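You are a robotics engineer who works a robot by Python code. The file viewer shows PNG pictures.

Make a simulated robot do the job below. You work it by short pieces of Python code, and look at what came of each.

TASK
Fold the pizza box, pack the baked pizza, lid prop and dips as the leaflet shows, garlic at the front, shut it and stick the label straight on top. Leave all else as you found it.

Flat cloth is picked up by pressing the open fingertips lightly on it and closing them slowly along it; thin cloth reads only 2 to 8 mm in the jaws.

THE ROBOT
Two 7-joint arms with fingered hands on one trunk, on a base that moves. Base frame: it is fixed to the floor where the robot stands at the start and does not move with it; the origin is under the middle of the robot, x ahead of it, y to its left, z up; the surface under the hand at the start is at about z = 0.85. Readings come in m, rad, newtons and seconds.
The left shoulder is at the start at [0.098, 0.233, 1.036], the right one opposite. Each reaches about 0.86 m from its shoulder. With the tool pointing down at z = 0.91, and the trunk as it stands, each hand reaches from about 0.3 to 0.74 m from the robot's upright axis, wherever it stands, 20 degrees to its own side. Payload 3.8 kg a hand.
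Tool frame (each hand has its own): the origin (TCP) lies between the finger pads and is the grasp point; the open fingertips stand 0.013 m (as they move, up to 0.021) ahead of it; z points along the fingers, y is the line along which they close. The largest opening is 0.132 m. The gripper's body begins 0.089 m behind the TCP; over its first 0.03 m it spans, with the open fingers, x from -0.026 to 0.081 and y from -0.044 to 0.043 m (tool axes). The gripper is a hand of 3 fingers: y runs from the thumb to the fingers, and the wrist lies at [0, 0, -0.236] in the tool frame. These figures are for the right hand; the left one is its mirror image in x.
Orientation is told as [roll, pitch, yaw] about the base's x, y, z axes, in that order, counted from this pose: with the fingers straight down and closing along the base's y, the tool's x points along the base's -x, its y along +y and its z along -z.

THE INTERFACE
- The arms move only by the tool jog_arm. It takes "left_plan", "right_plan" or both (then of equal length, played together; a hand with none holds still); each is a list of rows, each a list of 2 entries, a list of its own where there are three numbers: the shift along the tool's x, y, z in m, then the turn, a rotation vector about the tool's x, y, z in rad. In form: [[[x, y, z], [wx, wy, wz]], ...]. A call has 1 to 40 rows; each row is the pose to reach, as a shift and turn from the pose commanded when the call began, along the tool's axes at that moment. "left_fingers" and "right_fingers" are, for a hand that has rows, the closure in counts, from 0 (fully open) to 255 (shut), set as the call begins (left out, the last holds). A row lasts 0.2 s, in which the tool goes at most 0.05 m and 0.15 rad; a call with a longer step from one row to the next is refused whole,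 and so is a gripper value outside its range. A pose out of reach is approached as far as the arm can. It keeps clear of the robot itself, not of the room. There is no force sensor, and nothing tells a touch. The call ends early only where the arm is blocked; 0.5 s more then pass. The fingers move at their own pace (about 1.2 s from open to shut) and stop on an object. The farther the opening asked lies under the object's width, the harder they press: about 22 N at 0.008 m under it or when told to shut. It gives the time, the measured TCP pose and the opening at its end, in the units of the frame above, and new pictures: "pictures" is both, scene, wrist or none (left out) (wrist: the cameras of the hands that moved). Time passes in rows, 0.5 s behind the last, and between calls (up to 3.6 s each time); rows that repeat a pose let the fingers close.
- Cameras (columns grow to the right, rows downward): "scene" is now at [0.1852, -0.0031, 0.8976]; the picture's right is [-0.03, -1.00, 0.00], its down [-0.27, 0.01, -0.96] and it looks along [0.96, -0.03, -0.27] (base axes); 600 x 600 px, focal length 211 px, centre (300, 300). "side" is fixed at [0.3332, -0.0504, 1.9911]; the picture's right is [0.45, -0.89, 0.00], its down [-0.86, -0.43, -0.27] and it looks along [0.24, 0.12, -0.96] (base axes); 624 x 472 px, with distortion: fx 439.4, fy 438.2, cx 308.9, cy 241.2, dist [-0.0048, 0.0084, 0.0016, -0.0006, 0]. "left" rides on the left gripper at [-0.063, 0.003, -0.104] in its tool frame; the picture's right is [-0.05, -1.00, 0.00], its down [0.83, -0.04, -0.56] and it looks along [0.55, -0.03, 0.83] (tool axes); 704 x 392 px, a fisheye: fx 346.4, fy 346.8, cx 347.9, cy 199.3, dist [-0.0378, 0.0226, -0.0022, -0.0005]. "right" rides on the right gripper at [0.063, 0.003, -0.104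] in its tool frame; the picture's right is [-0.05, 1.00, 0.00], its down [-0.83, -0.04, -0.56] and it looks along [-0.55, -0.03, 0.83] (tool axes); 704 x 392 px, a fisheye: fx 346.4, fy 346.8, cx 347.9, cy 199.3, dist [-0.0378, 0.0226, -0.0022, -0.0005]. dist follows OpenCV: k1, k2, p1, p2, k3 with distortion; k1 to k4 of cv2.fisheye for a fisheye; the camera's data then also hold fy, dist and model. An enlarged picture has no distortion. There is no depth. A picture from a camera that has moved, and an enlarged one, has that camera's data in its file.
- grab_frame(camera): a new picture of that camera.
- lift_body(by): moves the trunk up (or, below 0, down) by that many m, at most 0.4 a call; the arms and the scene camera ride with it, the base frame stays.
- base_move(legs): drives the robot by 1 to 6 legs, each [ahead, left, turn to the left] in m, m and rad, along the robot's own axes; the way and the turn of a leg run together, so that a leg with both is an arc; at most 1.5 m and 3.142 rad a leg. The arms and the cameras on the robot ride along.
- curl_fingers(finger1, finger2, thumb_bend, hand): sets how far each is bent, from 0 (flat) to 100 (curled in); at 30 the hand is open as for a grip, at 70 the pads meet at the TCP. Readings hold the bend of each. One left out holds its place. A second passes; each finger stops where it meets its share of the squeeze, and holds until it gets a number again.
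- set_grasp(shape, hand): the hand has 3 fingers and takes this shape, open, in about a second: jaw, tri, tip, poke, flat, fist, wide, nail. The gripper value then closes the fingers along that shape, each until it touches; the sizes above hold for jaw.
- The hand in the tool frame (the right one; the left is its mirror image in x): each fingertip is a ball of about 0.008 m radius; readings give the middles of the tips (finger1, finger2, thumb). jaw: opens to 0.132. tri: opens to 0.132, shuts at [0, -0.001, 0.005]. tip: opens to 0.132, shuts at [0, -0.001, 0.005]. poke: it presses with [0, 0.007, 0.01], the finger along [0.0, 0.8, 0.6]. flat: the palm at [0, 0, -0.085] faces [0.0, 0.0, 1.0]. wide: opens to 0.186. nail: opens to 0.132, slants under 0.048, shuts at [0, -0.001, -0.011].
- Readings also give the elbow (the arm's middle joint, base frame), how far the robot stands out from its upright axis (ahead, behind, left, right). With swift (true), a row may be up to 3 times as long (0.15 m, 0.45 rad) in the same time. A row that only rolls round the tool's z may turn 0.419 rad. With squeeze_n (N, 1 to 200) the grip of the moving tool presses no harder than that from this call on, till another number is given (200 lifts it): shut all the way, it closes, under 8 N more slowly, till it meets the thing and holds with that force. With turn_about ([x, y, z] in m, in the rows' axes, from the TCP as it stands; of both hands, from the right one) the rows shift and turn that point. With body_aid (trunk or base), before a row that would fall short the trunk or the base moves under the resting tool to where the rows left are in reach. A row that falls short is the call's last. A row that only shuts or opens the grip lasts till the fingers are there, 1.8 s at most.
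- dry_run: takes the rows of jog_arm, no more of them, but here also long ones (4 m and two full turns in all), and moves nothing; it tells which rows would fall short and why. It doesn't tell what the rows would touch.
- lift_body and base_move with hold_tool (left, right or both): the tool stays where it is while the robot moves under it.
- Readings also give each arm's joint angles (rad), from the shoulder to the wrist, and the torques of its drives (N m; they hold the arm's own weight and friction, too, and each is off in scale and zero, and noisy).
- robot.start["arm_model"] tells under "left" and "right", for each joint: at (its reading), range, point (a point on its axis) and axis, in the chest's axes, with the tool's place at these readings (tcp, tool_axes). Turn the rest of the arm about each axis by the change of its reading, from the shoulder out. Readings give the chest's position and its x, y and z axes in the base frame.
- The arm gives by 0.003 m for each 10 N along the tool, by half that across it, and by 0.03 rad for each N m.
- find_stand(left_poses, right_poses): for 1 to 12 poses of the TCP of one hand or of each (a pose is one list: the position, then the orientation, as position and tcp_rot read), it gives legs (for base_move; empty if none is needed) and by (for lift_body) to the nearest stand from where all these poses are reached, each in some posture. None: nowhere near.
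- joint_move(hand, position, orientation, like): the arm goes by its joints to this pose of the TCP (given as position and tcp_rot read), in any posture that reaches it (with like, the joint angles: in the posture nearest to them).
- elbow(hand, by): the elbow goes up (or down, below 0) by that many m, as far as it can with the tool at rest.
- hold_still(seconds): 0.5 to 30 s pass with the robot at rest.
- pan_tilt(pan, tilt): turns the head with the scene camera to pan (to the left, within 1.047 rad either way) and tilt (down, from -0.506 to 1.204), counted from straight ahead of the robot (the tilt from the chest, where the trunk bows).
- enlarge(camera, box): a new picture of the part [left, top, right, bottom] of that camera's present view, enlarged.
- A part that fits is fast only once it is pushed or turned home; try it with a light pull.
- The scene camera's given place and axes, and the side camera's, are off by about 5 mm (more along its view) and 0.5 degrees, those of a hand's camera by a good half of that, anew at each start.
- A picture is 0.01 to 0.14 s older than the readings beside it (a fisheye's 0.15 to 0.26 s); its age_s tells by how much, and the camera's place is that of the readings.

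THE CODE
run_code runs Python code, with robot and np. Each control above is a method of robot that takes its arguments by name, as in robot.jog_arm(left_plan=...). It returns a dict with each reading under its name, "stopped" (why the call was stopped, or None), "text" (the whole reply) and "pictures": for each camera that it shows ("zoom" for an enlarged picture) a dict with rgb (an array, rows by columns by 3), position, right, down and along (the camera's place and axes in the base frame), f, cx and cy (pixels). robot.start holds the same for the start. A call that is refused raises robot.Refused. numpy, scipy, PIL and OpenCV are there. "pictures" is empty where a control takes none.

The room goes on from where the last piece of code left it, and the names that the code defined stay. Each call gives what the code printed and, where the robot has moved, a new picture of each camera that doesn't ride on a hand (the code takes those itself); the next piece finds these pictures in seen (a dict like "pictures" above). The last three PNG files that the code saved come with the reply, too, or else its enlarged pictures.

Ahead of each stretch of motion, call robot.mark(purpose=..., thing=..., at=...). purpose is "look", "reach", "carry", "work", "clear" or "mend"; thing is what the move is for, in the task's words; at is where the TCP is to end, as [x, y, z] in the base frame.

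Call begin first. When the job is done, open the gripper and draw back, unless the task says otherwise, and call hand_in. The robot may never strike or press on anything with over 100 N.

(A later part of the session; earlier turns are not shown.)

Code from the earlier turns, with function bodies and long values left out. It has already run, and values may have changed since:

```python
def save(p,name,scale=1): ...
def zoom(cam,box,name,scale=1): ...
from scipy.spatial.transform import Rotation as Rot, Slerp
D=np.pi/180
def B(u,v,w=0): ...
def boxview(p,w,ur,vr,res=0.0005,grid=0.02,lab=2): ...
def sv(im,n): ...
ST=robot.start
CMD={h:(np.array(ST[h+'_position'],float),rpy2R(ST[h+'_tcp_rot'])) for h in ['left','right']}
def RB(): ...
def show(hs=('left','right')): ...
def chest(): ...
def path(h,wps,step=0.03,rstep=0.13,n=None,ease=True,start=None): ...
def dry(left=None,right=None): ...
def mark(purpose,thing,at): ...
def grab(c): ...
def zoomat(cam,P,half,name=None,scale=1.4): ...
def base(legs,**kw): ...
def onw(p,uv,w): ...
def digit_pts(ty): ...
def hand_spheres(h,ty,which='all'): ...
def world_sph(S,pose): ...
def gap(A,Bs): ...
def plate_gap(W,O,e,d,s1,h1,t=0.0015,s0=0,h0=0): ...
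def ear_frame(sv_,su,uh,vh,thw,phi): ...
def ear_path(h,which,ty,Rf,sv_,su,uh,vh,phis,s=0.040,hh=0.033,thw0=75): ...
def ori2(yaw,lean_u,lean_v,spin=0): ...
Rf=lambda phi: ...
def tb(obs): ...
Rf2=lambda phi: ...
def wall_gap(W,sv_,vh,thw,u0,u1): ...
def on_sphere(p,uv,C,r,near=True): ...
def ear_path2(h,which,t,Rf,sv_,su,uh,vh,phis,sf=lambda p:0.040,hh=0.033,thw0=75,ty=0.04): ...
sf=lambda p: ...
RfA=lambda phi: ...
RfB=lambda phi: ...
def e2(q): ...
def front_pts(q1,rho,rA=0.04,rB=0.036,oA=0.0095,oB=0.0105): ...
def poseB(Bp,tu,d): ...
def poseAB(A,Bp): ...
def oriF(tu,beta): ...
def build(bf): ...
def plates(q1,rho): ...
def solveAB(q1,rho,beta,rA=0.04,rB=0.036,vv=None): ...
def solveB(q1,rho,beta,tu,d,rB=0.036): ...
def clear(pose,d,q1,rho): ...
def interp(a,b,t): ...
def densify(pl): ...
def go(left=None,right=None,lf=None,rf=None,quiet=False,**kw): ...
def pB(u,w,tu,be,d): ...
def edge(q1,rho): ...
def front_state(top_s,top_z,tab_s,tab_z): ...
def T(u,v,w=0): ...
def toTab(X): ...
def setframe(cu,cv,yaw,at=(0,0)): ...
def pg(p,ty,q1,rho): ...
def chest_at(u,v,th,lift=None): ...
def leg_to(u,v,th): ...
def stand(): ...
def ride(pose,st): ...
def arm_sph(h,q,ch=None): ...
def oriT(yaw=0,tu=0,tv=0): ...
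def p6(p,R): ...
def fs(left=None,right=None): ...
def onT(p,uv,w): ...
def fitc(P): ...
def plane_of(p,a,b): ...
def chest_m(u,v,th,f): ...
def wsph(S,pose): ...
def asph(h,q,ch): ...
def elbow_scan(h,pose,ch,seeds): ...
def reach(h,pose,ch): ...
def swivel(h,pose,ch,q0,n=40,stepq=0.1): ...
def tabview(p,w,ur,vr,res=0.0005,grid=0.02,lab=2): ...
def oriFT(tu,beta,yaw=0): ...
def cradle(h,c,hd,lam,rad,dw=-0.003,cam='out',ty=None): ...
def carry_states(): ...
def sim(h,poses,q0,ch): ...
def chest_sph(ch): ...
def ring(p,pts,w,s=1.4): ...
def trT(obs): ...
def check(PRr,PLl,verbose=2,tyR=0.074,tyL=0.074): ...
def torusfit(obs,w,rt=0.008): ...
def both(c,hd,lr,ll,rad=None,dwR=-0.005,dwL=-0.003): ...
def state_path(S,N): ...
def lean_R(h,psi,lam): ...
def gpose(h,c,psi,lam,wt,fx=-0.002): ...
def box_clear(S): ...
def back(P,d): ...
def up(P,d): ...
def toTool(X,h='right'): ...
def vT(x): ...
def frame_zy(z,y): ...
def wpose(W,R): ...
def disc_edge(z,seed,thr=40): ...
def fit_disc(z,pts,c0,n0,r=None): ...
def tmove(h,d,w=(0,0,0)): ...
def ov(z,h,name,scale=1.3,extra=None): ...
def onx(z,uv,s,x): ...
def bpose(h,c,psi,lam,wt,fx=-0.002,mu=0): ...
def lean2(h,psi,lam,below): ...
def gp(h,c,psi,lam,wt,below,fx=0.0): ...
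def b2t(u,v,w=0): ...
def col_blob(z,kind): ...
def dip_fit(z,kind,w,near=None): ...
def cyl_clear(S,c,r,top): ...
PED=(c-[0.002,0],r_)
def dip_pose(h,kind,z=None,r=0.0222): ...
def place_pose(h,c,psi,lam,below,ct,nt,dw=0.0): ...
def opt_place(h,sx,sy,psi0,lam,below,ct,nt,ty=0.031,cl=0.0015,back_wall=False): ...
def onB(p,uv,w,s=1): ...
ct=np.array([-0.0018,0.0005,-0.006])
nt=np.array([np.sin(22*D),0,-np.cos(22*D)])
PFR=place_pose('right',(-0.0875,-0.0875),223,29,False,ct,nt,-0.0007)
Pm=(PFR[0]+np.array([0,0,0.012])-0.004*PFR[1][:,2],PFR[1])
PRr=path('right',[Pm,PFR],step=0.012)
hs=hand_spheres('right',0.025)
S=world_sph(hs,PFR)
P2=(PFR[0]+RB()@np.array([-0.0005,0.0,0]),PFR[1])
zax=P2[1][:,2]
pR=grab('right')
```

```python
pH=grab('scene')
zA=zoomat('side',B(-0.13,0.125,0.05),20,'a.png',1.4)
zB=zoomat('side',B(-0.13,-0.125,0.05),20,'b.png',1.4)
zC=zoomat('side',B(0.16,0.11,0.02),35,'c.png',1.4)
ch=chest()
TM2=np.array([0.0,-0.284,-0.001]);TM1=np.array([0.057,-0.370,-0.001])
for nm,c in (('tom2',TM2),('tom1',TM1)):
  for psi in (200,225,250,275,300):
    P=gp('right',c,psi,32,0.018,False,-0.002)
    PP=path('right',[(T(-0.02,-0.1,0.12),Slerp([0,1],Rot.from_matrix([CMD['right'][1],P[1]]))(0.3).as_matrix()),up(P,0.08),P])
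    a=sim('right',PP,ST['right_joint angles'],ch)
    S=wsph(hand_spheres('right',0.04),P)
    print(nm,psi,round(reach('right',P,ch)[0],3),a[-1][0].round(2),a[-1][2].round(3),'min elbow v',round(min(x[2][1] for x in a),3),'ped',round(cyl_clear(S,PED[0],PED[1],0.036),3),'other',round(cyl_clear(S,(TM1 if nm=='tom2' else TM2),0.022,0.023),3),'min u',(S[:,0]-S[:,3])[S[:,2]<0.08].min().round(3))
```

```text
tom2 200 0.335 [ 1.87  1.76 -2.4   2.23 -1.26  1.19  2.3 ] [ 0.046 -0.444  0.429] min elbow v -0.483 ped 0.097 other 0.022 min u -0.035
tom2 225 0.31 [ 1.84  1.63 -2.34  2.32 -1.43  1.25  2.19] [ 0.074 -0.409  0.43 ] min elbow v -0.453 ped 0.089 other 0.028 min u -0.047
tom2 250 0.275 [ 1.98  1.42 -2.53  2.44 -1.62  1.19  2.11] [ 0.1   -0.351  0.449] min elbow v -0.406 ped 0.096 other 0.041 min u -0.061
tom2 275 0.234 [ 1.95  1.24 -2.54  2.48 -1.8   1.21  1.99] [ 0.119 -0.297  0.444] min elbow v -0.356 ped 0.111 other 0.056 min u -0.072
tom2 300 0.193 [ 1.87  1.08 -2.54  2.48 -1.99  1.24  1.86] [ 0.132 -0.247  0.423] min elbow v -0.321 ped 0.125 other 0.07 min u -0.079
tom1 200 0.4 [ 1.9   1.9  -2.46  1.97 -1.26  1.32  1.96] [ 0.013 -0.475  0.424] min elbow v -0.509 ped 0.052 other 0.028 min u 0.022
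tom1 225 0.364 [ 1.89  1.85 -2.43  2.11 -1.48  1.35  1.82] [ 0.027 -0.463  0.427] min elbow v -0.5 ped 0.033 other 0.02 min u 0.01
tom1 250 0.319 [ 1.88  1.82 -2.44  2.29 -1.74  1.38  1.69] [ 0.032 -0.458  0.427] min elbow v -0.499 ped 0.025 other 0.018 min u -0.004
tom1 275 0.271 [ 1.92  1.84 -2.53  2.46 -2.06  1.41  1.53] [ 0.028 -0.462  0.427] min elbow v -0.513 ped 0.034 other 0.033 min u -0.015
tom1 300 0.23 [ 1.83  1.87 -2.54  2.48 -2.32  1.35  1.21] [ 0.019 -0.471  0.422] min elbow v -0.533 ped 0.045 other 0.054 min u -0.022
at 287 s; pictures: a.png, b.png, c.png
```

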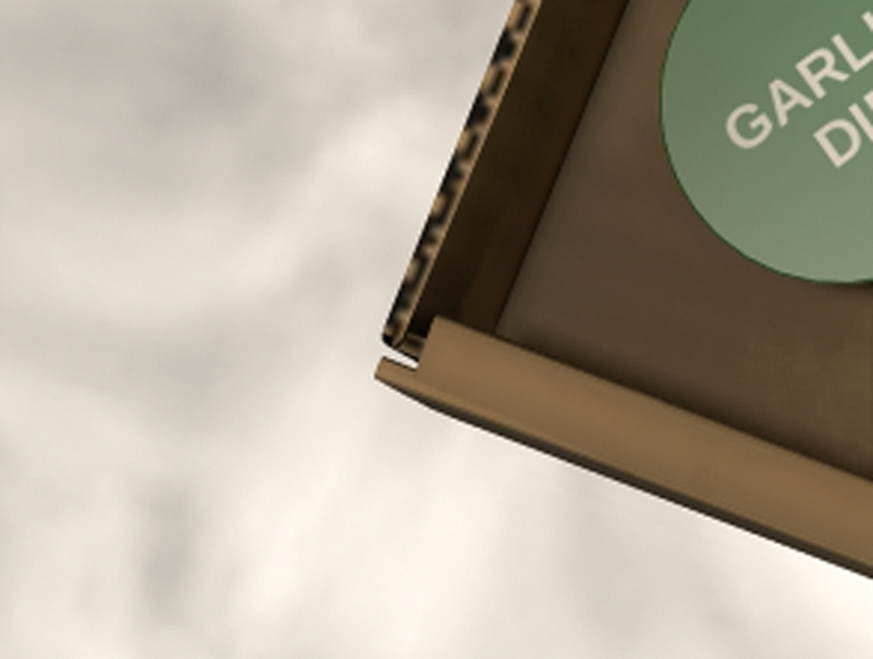

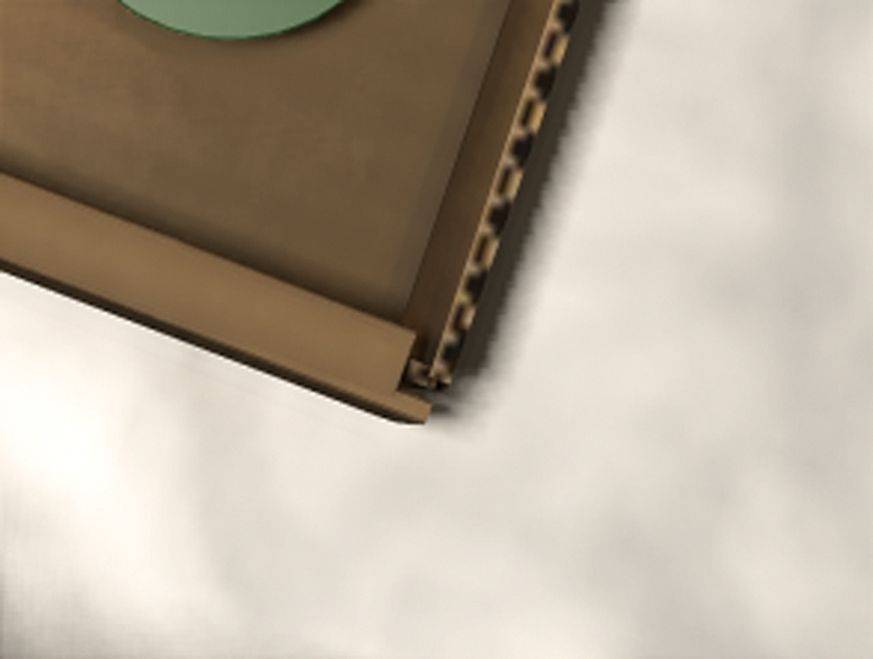

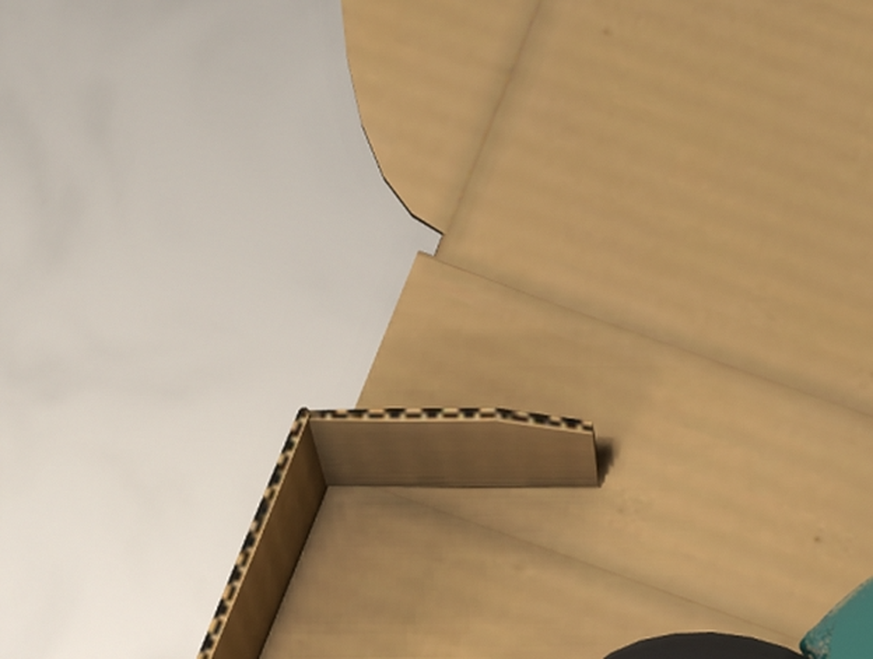

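```python
import linecache,re
keys=sorted([k for k in linecache.cache if re.match(r'code\d+$',k)],key=lambda k:int(k[4:]))
print(len(keys),keys[0],keys[-1])
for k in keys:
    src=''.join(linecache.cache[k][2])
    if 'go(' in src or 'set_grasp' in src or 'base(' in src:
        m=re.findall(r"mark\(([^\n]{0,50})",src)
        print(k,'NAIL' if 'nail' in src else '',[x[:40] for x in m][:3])
```

```text
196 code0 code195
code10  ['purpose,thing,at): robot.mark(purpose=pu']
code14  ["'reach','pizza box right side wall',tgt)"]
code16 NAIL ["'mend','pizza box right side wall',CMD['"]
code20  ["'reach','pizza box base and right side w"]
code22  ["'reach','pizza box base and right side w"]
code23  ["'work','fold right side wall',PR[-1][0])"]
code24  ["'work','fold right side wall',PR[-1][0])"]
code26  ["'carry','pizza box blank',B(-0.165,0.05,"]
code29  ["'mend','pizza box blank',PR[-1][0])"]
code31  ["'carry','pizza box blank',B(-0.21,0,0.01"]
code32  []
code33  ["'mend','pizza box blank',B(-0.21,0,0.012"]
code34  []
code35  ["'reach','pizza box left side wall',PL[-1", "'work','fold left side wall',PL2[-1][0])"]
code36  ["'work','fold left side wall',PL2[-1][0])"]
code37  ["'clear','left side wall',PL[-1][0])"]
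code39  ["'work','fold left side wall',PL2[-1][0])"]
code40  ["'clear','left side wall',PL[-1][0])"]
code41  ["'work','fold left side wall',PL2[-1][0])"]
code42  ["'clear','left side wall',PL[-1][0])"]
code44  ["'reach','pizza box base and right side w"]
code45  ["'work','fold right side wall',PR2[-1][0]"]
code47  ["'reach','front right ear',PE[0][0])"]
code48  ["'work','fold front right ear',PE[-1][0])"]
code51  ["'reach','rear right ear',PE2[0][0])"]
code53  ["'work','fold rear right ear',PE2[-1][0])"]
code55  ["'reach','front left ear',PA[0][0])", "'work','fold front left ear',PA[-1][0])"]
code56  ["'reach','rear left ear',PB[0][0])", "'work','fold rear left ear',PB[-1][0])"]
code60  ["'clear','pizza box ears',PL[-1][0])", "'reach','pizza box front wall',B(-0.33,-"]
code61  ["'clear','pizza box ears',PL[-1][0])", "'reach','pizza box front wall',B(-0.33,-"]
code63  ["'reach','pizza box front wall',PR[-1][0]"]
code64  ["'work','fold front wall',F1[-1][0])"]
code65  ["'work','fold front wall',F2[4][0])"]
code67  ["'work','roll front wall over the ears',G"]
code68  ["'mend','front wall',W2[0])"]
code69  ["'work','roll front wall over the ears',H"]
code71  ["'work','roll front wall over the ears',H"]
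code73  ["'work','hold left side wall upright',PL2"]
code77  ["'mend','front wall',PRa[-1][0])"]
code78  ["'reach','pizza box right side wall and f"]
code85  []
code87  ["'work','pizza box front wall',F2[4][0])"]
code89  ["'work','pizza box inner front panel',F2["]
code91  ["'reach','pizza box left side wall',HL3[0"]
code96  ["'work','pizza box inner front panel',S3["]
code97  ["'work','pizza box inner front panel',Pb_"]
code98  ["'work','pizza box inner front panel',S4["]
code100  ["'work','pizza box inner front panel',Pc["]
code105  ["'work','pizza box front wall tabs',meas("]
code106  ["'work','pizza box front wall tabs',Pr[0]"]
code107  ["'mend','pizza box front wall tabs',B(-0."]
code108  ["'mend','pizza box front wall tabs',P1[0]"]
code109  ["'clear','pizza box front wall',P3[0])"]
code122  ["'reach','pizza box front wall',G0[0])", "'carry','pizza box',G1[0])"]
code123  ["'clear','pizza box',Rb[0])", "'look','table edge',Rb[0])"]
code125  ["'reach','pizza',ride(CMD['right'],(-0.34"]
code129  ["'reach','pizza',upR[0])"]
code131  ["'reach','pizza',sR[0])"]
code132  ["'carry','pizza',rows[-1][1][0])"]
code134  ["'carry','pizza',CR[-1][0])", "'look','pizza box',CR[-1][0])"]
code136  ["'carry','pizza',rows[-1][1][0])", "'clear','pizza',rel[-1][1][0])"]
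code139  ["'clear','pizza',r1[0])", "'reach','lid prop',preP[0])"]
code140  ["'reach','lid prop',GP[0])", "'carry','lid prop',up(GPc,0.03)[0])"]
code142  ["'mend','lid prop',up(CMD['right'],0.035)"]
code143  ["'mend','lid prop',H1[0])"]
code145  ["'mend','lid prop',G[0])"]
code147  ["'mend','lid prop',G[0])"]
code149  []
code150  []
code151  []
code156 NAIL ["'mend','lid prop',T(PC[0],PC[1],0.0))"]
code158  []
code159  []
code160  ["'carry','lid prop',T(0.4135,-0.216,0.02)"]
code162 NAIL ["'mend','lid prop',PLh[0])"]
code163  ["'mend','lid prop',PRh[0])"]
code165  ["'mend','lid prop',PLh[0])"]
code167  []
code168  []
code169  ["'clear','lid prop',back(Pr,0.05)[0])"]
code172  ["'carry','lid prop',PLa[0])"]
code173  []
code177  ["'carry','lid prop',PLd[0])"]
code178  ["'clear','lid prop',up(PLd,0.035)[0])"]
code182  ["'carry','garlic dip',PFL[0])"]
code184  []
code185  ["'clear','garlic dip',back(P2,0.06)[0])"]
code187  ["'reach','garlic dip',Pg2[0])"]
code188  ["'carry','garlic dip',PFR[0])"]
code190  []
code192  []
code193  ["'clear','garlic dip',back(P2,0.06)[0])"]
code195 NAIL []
at 287 s; pictures: none, as the robot has not moved
```

```python
Z1=zoomat('side',T(0.33,0.0,0.0),95)
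sv(tabview(Z1,0.002,(0.10,0.54),(-0.2,0.22),0.00045),'a.png')
z=zoom('side',[55,40,235,200],'b.png',1.8)
```

```text
at 287 s; pictures: a.png, b.png
```

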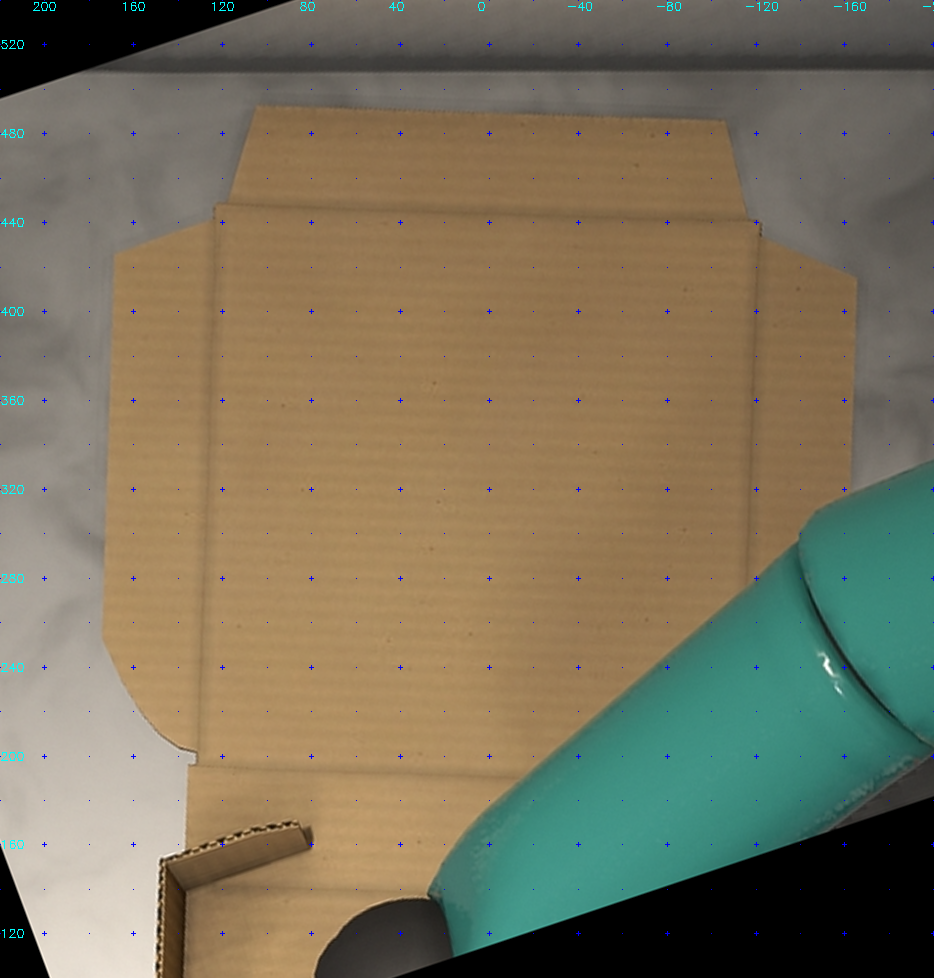

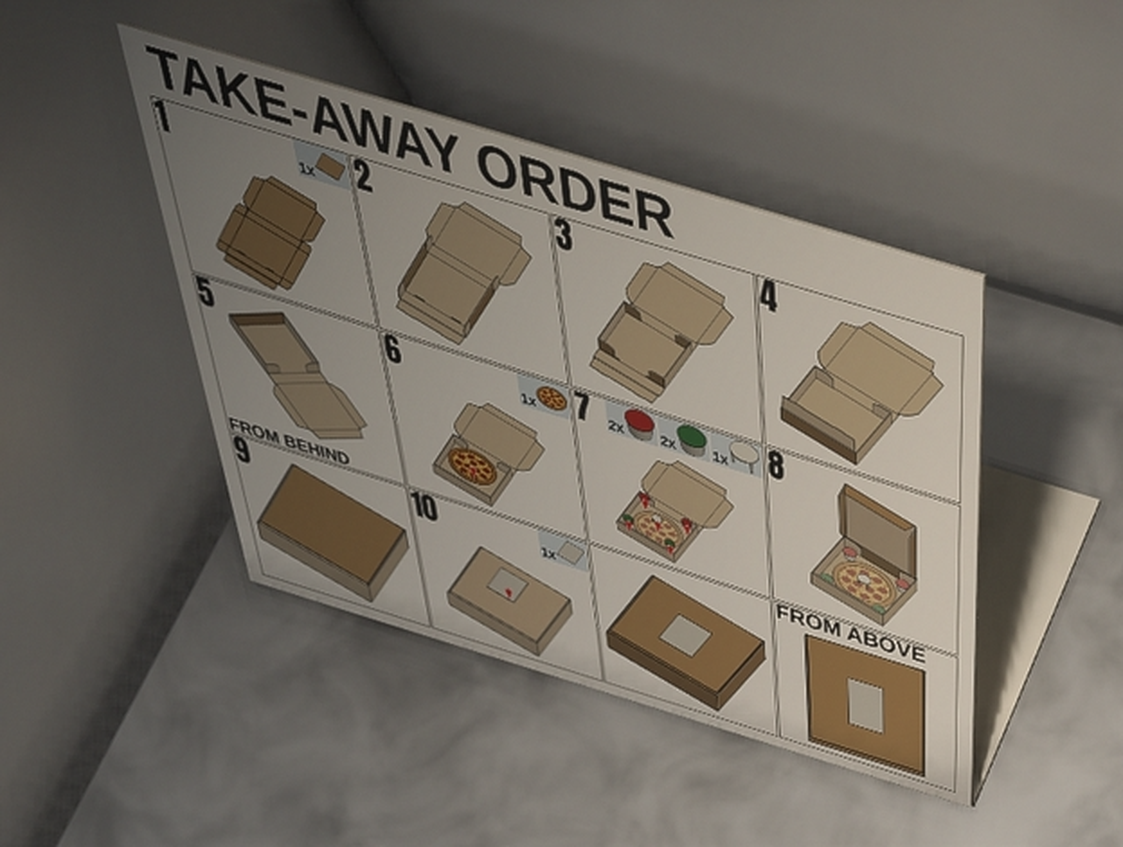

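```python
def bodygap(h,q,ch):
    hs=np.r_[chest_sph(ch),[[*toTab(ch[0]+ch[1]@np.array([0.185,0,-0.09])),0.062]]]
    return gap(asph(h,q,ch)[7:]*[1,1,1,0.9],hs)
qR=np.array(ST['right_joint angles']);qL=np.array(ST['left_joint angles'])
print(np.abs(chest_m(-0.337,-0.047,33.5,1)[0]-chest()[0]).max())
for st in [(-0.337,0.0,0),(-0.337,0.06,0),(-0.337,0.12,0),(-0.337,0.06,15),(-0.337,0.10,15),(-0.40,0.06,15),(-0.337,0.08,33),(-0.42,0.05,33),(-0.45,0.0,0)]:
    ch=chest_m(*st,1);out=[]
    for psi in (250,280,310,340):
        P=up(gp('right',TM1,psi,32,0.018,False,-0.002),0.05)
        sw=swivel('right',P,ch,[2.0,1.4,-2.3,2.1,-1.7,1.2,1.0],n=14,stepq=0.15)
        if sw:
            b=max(sw,key=lambda x:x[1][1]);out.append('%d: v%.3f w%.2f j7 %.1f'%(psi,b[1][1],b[1][2],b[0][6]))
        else: out.append('%d: -'%psi)
    print('R',st,out)
for st in [(-0.337,0.0,0),(-0.337,-0.047,0),(-0.337,-0.047,-10),(-0.337,-0.047,10),(-0.337,0.0,-10)]:
    ch=chest_m(*st,1);out=[]
    for psi in (-90,-65,-40):
        P=gp('left',TM1,psi,32,0.018,False,-0.002)
        sw=swivel('left',P,ch,[2.4,0.0,-2.2,1.2,-0.3,0.6,0.5],n=14,stepq=0.15)
        if sw:
            b=max(sw,key=lambda x:bodygap('left',x[0],ch));out.append('%d: d%.3f gap%.3f %s'%(psi,reach('left',P,ch)[0],bodygap('left',b[0],ch),b[0].round(1)))
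        else: out.append('%d: -'%psi)
    print('L',st,out)
```

```text
0.005392723651341622
R (-0.337, 0.0, 0) ['250: v-0.391 w0.49 j7 1.3', '280: v-0.407 w0.50 j7 1.2', '310: v-0.463 w0.48 j7 0.9', '340: v-0.521 w0.46 j7 0.3']
R (-0.337, 0.06, 0) ['250: v-0.365 w0.48 j7 1.2', '280: v-0.402 w0.48 j7 1.0', '310: v-0.451 w0.46 j7 0.6', '340: v-0.483 w0.44 j7 -0.0']
R (-0.337, 0.12, 0) ['250: v-0.344 w0.47 j7 1.1', '280: v-0.372 w0.47 j7 0.8', '310: v-0.413 w0.45 j7 0.4', '340: v-0.425 w0.44 j7 -0.2']
R (-0.337, 0.06, 15) ['250: v-0.417 w0.45 j7 1.3', '280: v-0.444 w0.43 j7 1.0', '310: v-0.476 w0.39 j7 0.4', '340: v-0.474 w0.35 j7 -0.4']
R (-0.337, 0.1, 15) ['250: v-0.394 w0.44 j7 1.2', '280: v-0.414 w0.44 j7 0.9', '310: v-0.398 w0.49 j7 0.6', '340: v-0.377 w0.53 j7 0.5']
R (-0.4, 0.06, 15) ['250: v-0.375 w0.46 j7 1.2', '280: v-0.414 w0.45 j7 0.9', '310: v-0.455 w0.43 j7 0.5', '340: v-0.442 w0.48 j7 0.1']
R (-0.337, 0.08, 33) ['250: v-0.337 w0.51 j7 1.2', '280: v-0.394 w0.47 j7 0.9', '310: -', '340: -']
R (-0.42, 0.05, 33) ['250: v-0.381 w0.46 j7 1.2', '280: v-0.376 w0.49 j7 1.0', '310: v-0.355 w0.53 j7 0.8', '340: v-0.424 w0.48 j7 -0.0']
R (-0.45, 0.0, 0) ['250: v-0.326 w0.46 j7 1.0', '280: v-0.350 w0.49 j7 0.8', '310: v-0.407 w0.49 j7 0.6', '340: v-0.467 w0.48 j7 0.2']
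L (-0.337, 0.0, 0) ['-90: d0.614 gap0.001 [ 1.7 -0.3 -1.4  0.6 -1.4  0.9 -2. ]', '-65: d0.594 gap0.007 [ 1.7 -0.3 -1.4  0.8 -1.9  0.9 -1.2]', '-40: -']
L (-0.337, -0.047, 0) ['-90: d0.579 gap0.039 [ 1.6 -0.1 -1.4  1.  -1.6  0.8 -1.8]', '-65: d0.556 gap0.038 [ 1.6 -0.1 -1.4  1.1 -2.1  1.  -1. ]', '-40: d0.561 gap-0.057 [ 2.4 -0.4 -2.2  1.1 -1.2  0.4 -0.3]']
L (-0.337, -0.047, -10) ['-90: d0.547 gap0.077 [ 1.6  0.1 -1.4  1.2 -1.7  0.9 -1.6]', '-65: d0.528 gap0.072 [ 1.5  0.1 -1.3  1.3 -2.2  1.  -0.9]', '-40: d0.535 gap0.051 [ 1.7 -0.  -1.5  1.3 -2.2  1.1 -0.3]']
L (-0.337, -0.047, 10) ['-90: d0.606 gap-0.002 [ 1.8 -0.3 -1.5  0.7 -1.2  0.8 -2.1]', '-65: d0.581 gap0.005 [ 1.7 -0.3 -1.4  0.9 -1.9  0.9 -1.2]', '-40: -']
L (-0.337, 0.0, -10) ['-90: d0.584 gap0.048 [ 1.6 -0.  -1.4  0.9 -1.6  0.8 -1.7]', '-65: d0.567 gap0.044 [ 1.6 -0.1 -1.4  1.1 -2.   0.9 -0.9]', '-40: d0.577 gap-0.047 [ 2.3 -0.4 -2.3  1.  -1.   0.5 -0.4]']
at 287 s; pictures: none, as the robot has not moved
```

```python
pS=grab('side')
print('left table edge',[onT(pS,np.array(uv)/1.8,0.0).round(3) for uv in [(2,528),(140,270)]])
st=(-0.337,0.10,0);ch=chest_m(*st,1)
P0=ride(up(CMD['right'],0.04),st);print(toTab(P0[0]))
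q0=sim('right',[up(CMD['right'],0.02),up(CMD['right'],0.04)],ST['right_joint angles'],chest())[-1][0]
def seq(poses,start):
    out=[]
    for P in poses:
        out+=path('right',P if isinstance(P,list) else [P],start=(out[-1] if out else start))
    return out
ct0=np.array([-0.001,0,-0.005]);nt0=np.array([np.sin(23*D),0,-np.cos(23*D)])
for psi in (215,230,245):
    P2=gp('right',TM2,psi,32,0.018,False,-0.002);P1=gp('right',TM1,psi,32,0.018,False,-0.002)
    PRR=place_pose('right',(0.09,-0.09),-52,29,False,ct0,nt0);PRL=place_pose('right',(0.09,0.09),52,29,False,ct0,nt0)
    q=q0;cur=P0
    for nm,Ps in [('to2',[up(P2,0.09),P2]),('RL',[up(P2,0.09),up(PRL,0.08),PRL]),('to1',[up(PRL,0.08),up(P1,0.09),P1]),('RR',[up(P1,0.09),up(PRR,0.08),PRR])]:
        PP=seq(Ps,cur);a=sim('right',PP,q,ch);q=a[-1][0];cur=PP[-1]
        print(psi,nm,'min elbow v %.3f'%min(x[2][1] for x in a),'err %.4f'%max(x[1] for x in a),q.round(2),a[-1][2].round(3),'gap %.3f'%min(bodygap('right',x[0],ch) for x in a))
```

```text
left table edge [array([-0.238,  0.789, -0.   ]), array([ 0.199,  0.789, -0.   ])]
[-0.11297525 -0.05890289  0.12054881]
215 to2 min elbow v -0.369 err 0.0000 [ 1.8   1.22 -2.13  1.81 -1.31  1.4   1.72] [-0.075 -0.356  0.414] gap 0.117
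215 RL min elbow v -0.369 err 0.0221 [ 2.06  0.65 -2.19  2.    0.85 -0.42  2.97] [-0.    -0.18   0.456] gap 0.094
215 to1 min elbow v -0.333 err 0.0276 [ 1.92  1.09 -2.49  1.44 -1.07  1.26  1.3 ] [-0.052 -0.324  0.43 ] gap 0.098
215 RR min elbow v -0.333 err 0.0000 [ 2.12  0.61 -2.27  2.   -1.75  1.06  1.15] [-0.003 -0.162  0.47 ] gap 0.108
230 to2 min elbow v -0.367 err 0.0000 [ 1.82  1.21 -2.13  1.91 -1.45  1.4   1.63] [-0.073 -0.353  0.417] gap 0.115
230 RL min elbow v -0.367 err 0.0204 [ 2.06  0.65 -2.19  2.    0.85 -0.42  2.97] [-0.    -0.18   0.456] gap 0.094
230 to1 min elbow v -0.334 err 0.0258 [ 1.97  1.1  -2.51  1.58 -1.24  1.19  1.24] [-0.057 -0.323  0.443] gap 0.096
230 RR min elbow v -0.334 err 0.0000 [ 2.12  0.61 -2.27  2.   -1.75  1.06  1.15] [-0.004 -0.162  0.47 ] gap 0.108
245 to2 min elbow v -0.369 err 0.0000 [ 1.83  1.22 -2.14  2.03 -1.61  1.4   1.54] [-0.074 -0.353  0.421] gap 0.114
245 RL min elbow v -0.368 err 0.0000 [ 1.91  0.74 -2.01  2.01 -2.18  0.57 -0.4 ] [ 0.003 -0.216  0.42 ] gap 0.055
245 to1 min elbow v -0.379 err 0.0000 [ 1.81  1.27 -2.19  1.73 -1.59  1.34  1.2 ] [-0.087 -0.367  0.417] gap 0.081
245 RR min elbow v -0.379 err 0.0000 [ 1.91  0.74 -2.01  2.01 -1.86  1.31  1.08] [ 0.003 -0.216  0.42 ] gap 0.120
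at 287 s; pictures: none, as the robot has not moved
```

```python
mark('reach','tomato dip',T(*TM2[:2],0.06))
go(right=path('right',[(CMD['right'][0]+vT([0.02,0,0.04]),CMD['right'][1])],step=0.02),rf=140,quiet=True)
r=base([leg_to(-0.337,0.10,0)]);show()
print(toTab(ST['right_elbow']),toTab(ST['left_elbow']))
for nm,c in [('tom2',(0.0,-0.284)),('tom1',(0.057,-0.370))]:
    z=zoomat('side',T(*c,0.024),16)
    try: print(nm,dip_fit(z,'r',0.023,T(*c,0.023)))
    except Exception as e: print(nm,'hidden')
```

```text
stopped: None
stand [-0.34   0.097] -0.2 out [0.51, 0.28, 0.463, 0.478]
left B [ 87.2 243.  168.8] err [0. 0. 0.] roterr [0. 0. 0.] w 0.0596 elb [-115.  465.  543.] q [ 2.36  1.09 -2.2   2.   -1.13  0.87 -0.77]
    tips(B) [[106.1, 277.9, 171.4], [83.9, 282.8, 167.6], [78.0, 205.6, 175.2]] tq [14.25, 1.02, 2.91, -0.19, -0.51, -0.17, -0.14]
right B [-106.6  -91.8  120.1] err [0. 0. 0.] roterr [0. 0. 0.] w 0.0592 elb [ -67. -320.  478.] q [ 2.06  1.08 -1.96  2.2  -0.9   1.24  2.58]
    tips(B) [[-125.3, -56.8, 121.9], [-104.5, -52.6, 110.1], [-102.4, -130.6, 116.5]] tq [11.21, 1.37, 4.92, -0.98, 0.4, 0.22, 0.0]
[-0.06416652 -0.3043597   0.4783    ] [-0.094122    0.48195189  0.5426    ]
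tom2 [ 0.0016 -0.2861  0.0215]
tom1 hidden
at 291 s; pictures: scene, side, 884_zoom.png, 886_zoom.png
```

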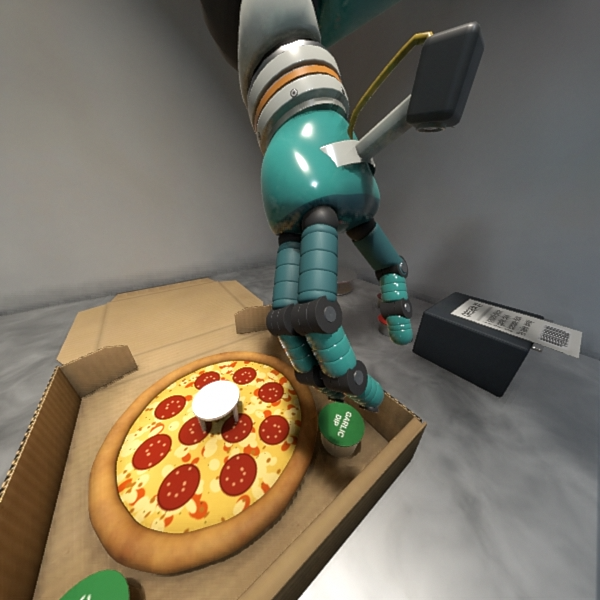

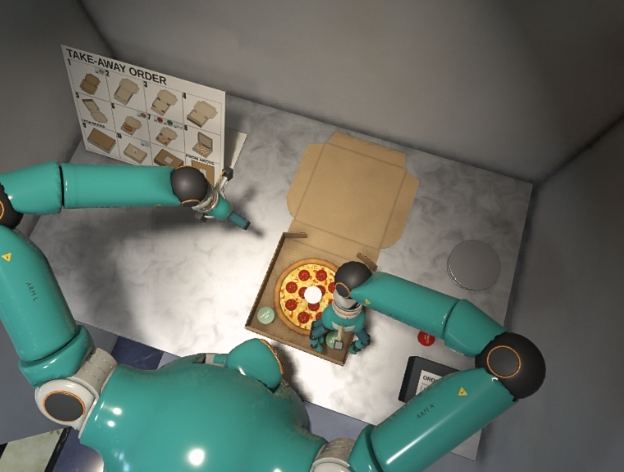

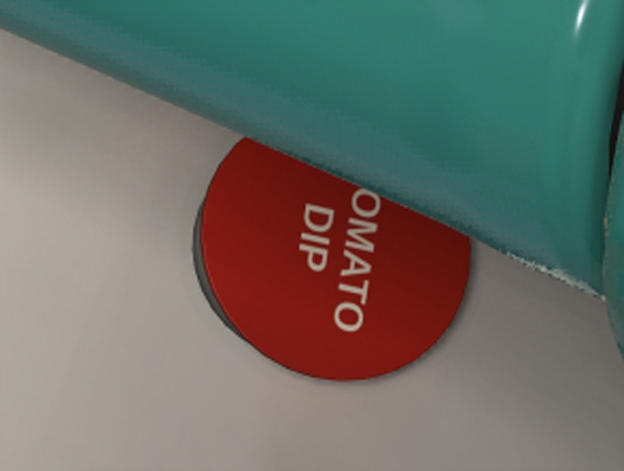

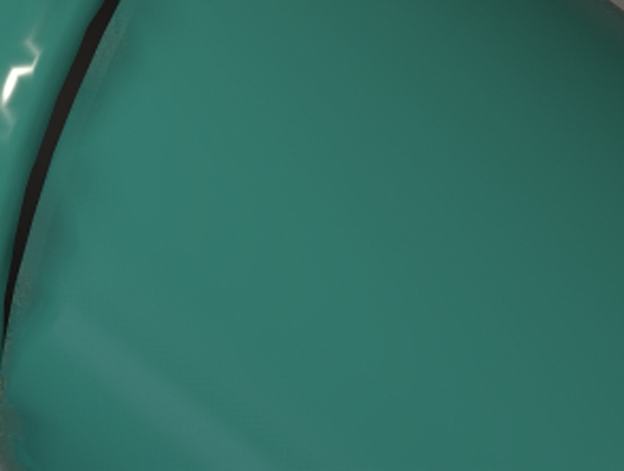

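```python
Z1=zoomat('side',T(-0.06,-0.29,0.04),55,'b.png',1.5)
sv(tabview(Z1,0.065,(-0.2,0.08),(-0.42,-0.2),0.0004,0.01),'a.png')
Z2=zoomat('side',B(0,0,0.02),100)
sv(boxview(Z2,0.054,(-0.17,0.17),(-0.17,0.17),0.0004,0.01),'c.png')
```

```text
at 291 s; pictures: b.png, a.png, c.png
```

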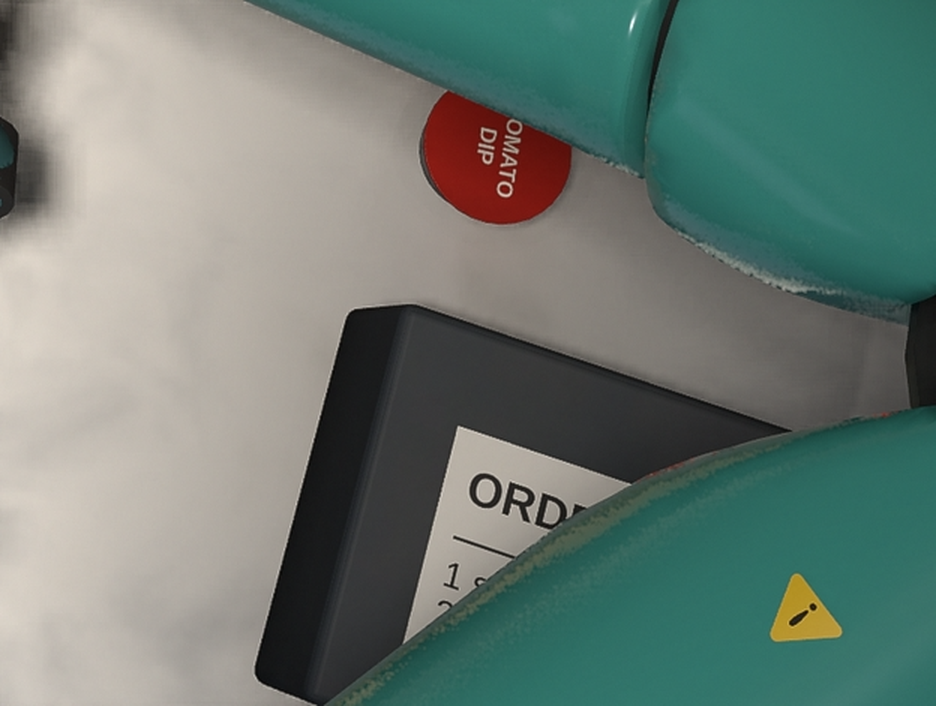

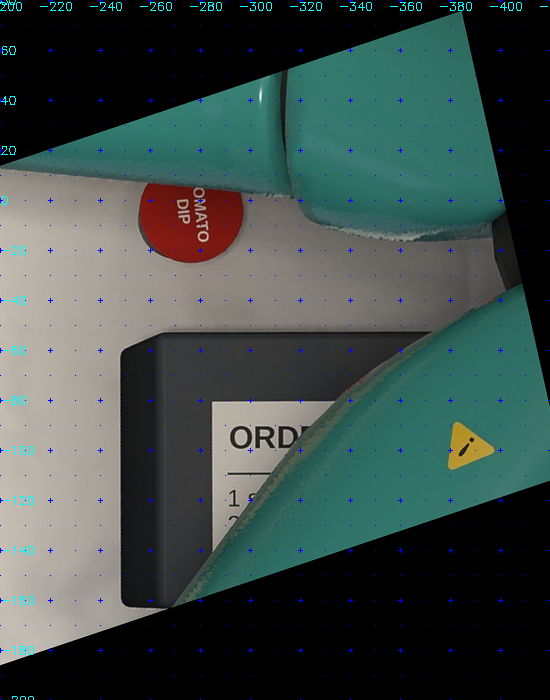

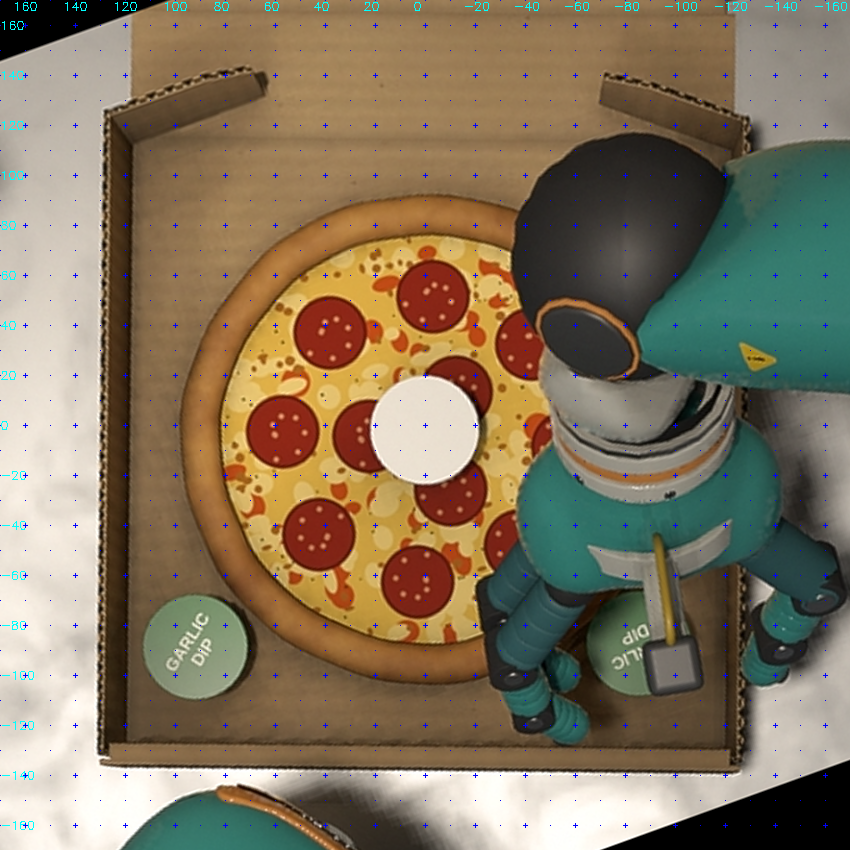

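```python
setframe(0.0057,0.0157,-1.95)
def box3(S,lo,hi):
    d=np.maximum(np.maximum(np.array(lo)-S[:,:3],S[:,:3]-np.array(hi)),0);return (np.linalg.norm(d,axis=1)-S[:,3]).min()
PRN=([-0.17,-0.40,0],[-0.053,-0.261,0.068])
TM2=np.array([-0.001,-0.285,-0.001])
for psi in (230,240,250,260):
    S=wsph(hand_spheres('right',0.038),gp('right',TM2,psi,32,0.018,False,-0.002));print(psi,round(box3(S,*PRN),4),round(cyl_clear(S,TM1,0.022,0.023),4))
Pt2=gp('right',TM2,240,32,0.018,False,-0.002)
Pt2a=(Pt2[0]+np.array([0,0,0.025])-0.025*Pt2[1][:,2],Pt2[1])
S_=Slerp([0,1],Rot.from_matrix([CMD['right'][1],Pt2[1]]))
PRr=path('right',[(T(-0.02,-0.17,0.125),S_(0.5).as_matrix()),(T(0.005,-0.25,0.105),Pt2[1]),Pt2a],step=0.035)
hs=hand_spheres('right',0.038)
print([round(box3(wsph(hs,p),*PRN),3) for p in PRr])
a=sim('right',PRr+[Pt2],ST['right_joint angles'],chest());mv=min(x[2][1] for x in a);print(mv,a[-1])
assert mv>-0.385
r=dry(right=PRr+[Pt2])
mark('reach','tomato dip',Pt2[0])
go(right=PRr,rf=143)
print(toTab(ST['right_elbow']))
zR=zoomat('right',T(*TM2[:2],0.02),120,'a.png',1.3)
print([dip_fit(zR,'r',w,T(*TM2[:2],0.023)) for w in (0.023,0.025)])
```

```text
230 0.0045 0.0315
240 -0.0001 0.0363
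250 -0.0058 0.041
260 -0.0105 0.0467
[0.13, 0.113, 0.097, 0.087, 0.083, 0.081, 0.059, 0.042, 0.025, 0.011]
-0.3533350024042407 (array([ 1.81024723,  1.19005106, -2.12290637,  1.96682975, -1.54765691,  1.40334373,  1.56306066]), 1.7843789644020302e-05, array([-0.07716512, -0.353335  ,  0.41821963]))
dry: every row is in reach
right B [  10.3 -288.7   68.6] err [0.4 0.  1.6] roterr [ 0.1 -0.   0.2] w 0.0579 elb [ -78. -371.  444.] q [ 1.92  1.23 -2.09  2.   -1.47  1.5   1.53]
    tips(B) [[-28.6, -283.2, 69.6], [-18.7, -264.4, 58.6], [43.2, -307.2, 65.2]] tq [11.72, 2.38, 4.94, -0.63, -0.12, 0.37, 0.06]
[-0.08529747 -0.35284148  0.4443    ]
[array([-0.0001, -0.2875,  0.0223]), array([ 0.    , -0.2873,  0.022 ])]
at 293 s; pictures: scene, side, a.png
```

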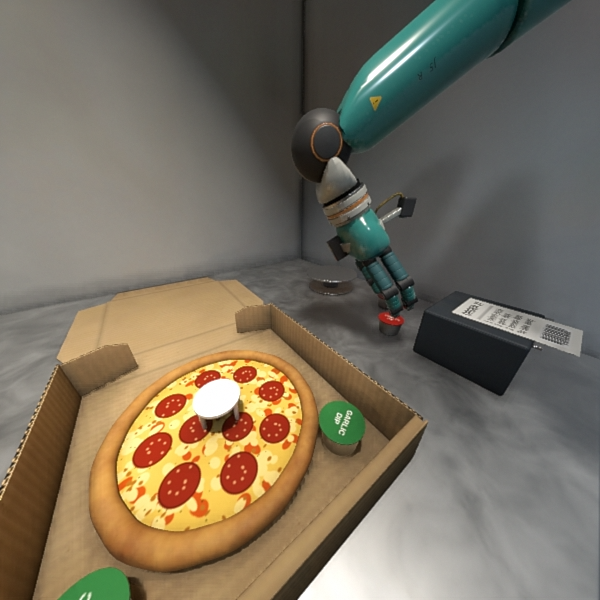

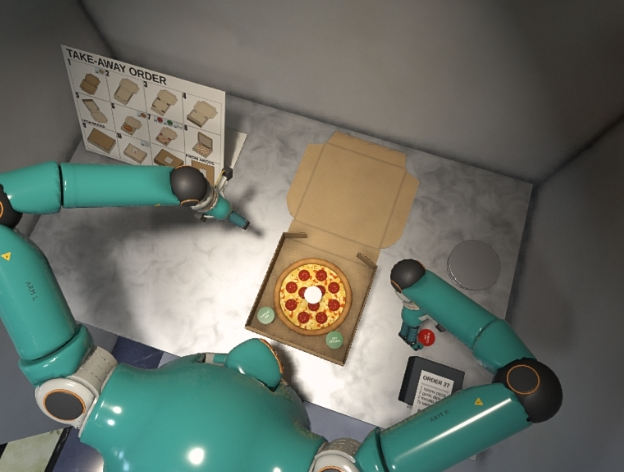

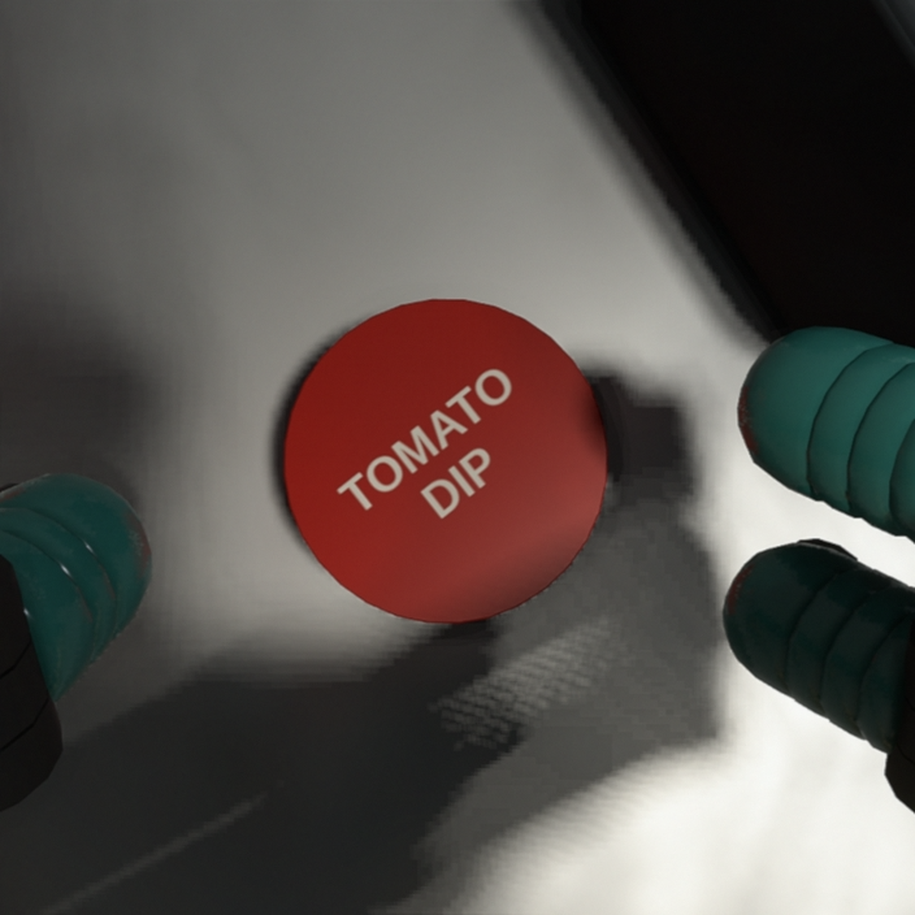

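```python
TM2=np.array([-0.0002,-0.2870,-0.001])
Pt2=gp('right',TM2,222,32,0.017,False,-0.0025)
PRr=path('right',[(Pt2[0]+np.array([0,0,0.016])-0.006*Pt2[1][:,2],Pt2[1]),Pt2],step=0.012,rstep=0.09)
hs=hand_spheres('right',0.036)
print([round(box3(wsph(hs,p),*PRN),3) for p in PRr],[round(cyl_clear(wsph(hs,p),TM2,0.022,0.023),3) for p in PRr])
go(right=PRr,rf=150)
go(right=[Pt2]*4,rf=255,squeeze_n=5,quiet=True);print(ST['right_fingertips'],ST['right_gripper_width'])
ct,nt,zR=dip_pose('right','r');save(zR,'a.png',1.0)
PRL=place_pose('right',(0.091,0.090),52,29,False,ct0,nt0)
PRLa=(PRL[0]+np.array([0,0,0.025])-0.03*PRL[1][:,2],PRL[1])
def lp(u,v,w,psi,lam=30): return (T(u,v,w),lean2('right',psi,lam,False))
PR2=path('right',[(Pt2[0]+np.array([0,0,0.03])-0.008*Pt2[1][:,2],Pt2[1]),lp(0.02,-0.25,0.10,240,31),lp(0.07,-0.13,0.12,305),lp(0.085,0.0,0.115,368),lp(0.085,0.07,0.10,404),PRLa],step=0.037,rstep=0.14)
a=sim('right',PR2+[PRL],ST['right_joint angles'],chest());mv=min(x[2][1] for x in a);print(mv,a[-1],len(PR2))
PLl=path('left',[(T(0.10,0.30,0.16),CMD['left'][1])],n=8)
check(PR2+[PRL],None,4,0.026,0.04)
```

```text
[0.012, 0.011, 0.012, 0.012, 0.012, 0.011, 0.01] [0.028, 0.023, 0.017, 0.011, 0.007, 0.006, 0.006]
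right B [   4.1 -302.    20.2] err [-0.2  0.8  0.4] roterr [0.1 0.1 0.2] w 0.0547 elb [ -72. -371.  412.] q [ 1.78  1.19 -2.11  1.82 -1.37  1.41  1.66]
    tips(B) [[-29.2, -285.7, 22.0], [-14.4, -270.6, 9.8], [27.8, -329.2, 17.0]] tq [12.09, 3.6, 4.56, -0.61, 0.1, 0.34, 0.0]
[[0.0119, 0.0256, 0.0053], [-0.0114, 0.0244, 0.0058], [-0.0008, -0.025, 0.004]] 0.0324
lid centre(tool) [ 0.0038  0.0002 -0.005 ] normal(tool) [ 0.595  0.081 -0.799] lean 36.7 side 4.6 world tilt [-6.5  0. ] B [ 0.0038 -0.3026  0.0265] res 0.00006
-0.35740173178461593 (array([ 1.89569427,  0.72008608, -1.99875086,  1.98748079, -2.1675129 ,  0.56885689, -0.40947971]), 0.00010624780740472048, array([-0.00417748, -0.21525864,  0.41847052])) 29
0 R e0.000 d0.429 [-0.087 -0.357  0.427] [ 1.8  1.2 -2.1  1.8 -1.3  1.5  1.6] | L e0.000 d0.387 [-0.09  0.48  0.54] [ 2.4  1.1 -2.2  2.  -1.1  0.9 -0.8] gap 0.344 body 0.161 minv -0.410
4 R e0.000 d0.396 [-0.082 -0.338  0.459] [ 2.   1.2 -2.   2.  -1.4  1.5  1.5] | L e0.000 d0.387 [-0.09  0.48  0.54] [ 2.4  1.1 -2.2  2.  -1.1  0.9 -0.8] gap 0.290 body 0.161 minv -0.390
8 R e0.000 d0.370 [-0.064 -0.308  0.471] [ 2.   1.1 -2.   2.1 -1.5  1.5  1.3] | L e0.000 d0.387 [-0.09  0.48  0.54] [ 2.4  1.1 -2.2  2.  -1.1  0.9 -0.8] gap 0.238 body 0.159 minv -0.360
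12 R e0.000 d0.339 [-0.054 -0.285  0.479] [ 2.1  1.  -1.9  2.2 -1.7  1.4  1. ] | L e0.000 d0.387 [-0.09  0.48  0.54] [ 2.4  1.1 -2.2  2.  -1.1  0.9 -0.8] gap 0.213 body 0.115 minv -0.337
16 R e0.000 d0.311 [-0.048 -0.271  0.483] [ 2.1  1.  -1.9  2.3 -1.9  1.3  0.7] | L e0.000 d0.387 [-0.09  0.48  0.54] [ 2.4  1.1 -2.2  2.  -1.1  0.9 -0.8] gap 0.197 body 0.078 minv -0.324
20 R e0.000 d0.306 [-0.045 -0.269  0.48 ] [ 2.1  1.  -1.9  2.3 -2.1  1.1  0.3] | L e0.000 d0.387 [-0.09  0.48  0.54] [ 2.4  1.1 -2.2  2.  -1.1  0.9 -0.8] gap 0.152 body 0.072 minv -0.321
24 R e0.000 d0.319 [-0.044 -0.268  0.478] [ 2.1  1.  -1.9  2.3 -2.1  0.8 -0.1] | L e0.000 d0.387 [-0.09  0.48  0.54] [ 2.4  1.1 -2.2  2.  -1.1  0.9 -0.8] gap 0.125 body 0.086 minv -0.321
28 R e0.000 d0.367 [-0.022 -0.231  0.462] [ 2.   0.8 -2.   2.1 -2.   0.6 -0.5] | L e0.000 d0.387 [-0.09  0.48  0.54] [ 2.4  1.1 -2.2  2.  -1.1  0.9 -0.8] gap 0.081 body 0.118 minv -0.283
29 R e0.000 d0.393 [-0.004 -0.215  0.418] [ 1.9  0.7 -2.   2.  -2.2  0.6 -0.4] | L e0.000 d0.387 [-0.09  0.48  0.54] [ 2.4  1.1 -2.2  2.  -1.1  0.9 -0.8] gap 0.083 body 0.113 minv -0.267
at 297 s; pictures: scene, side, a.png
```

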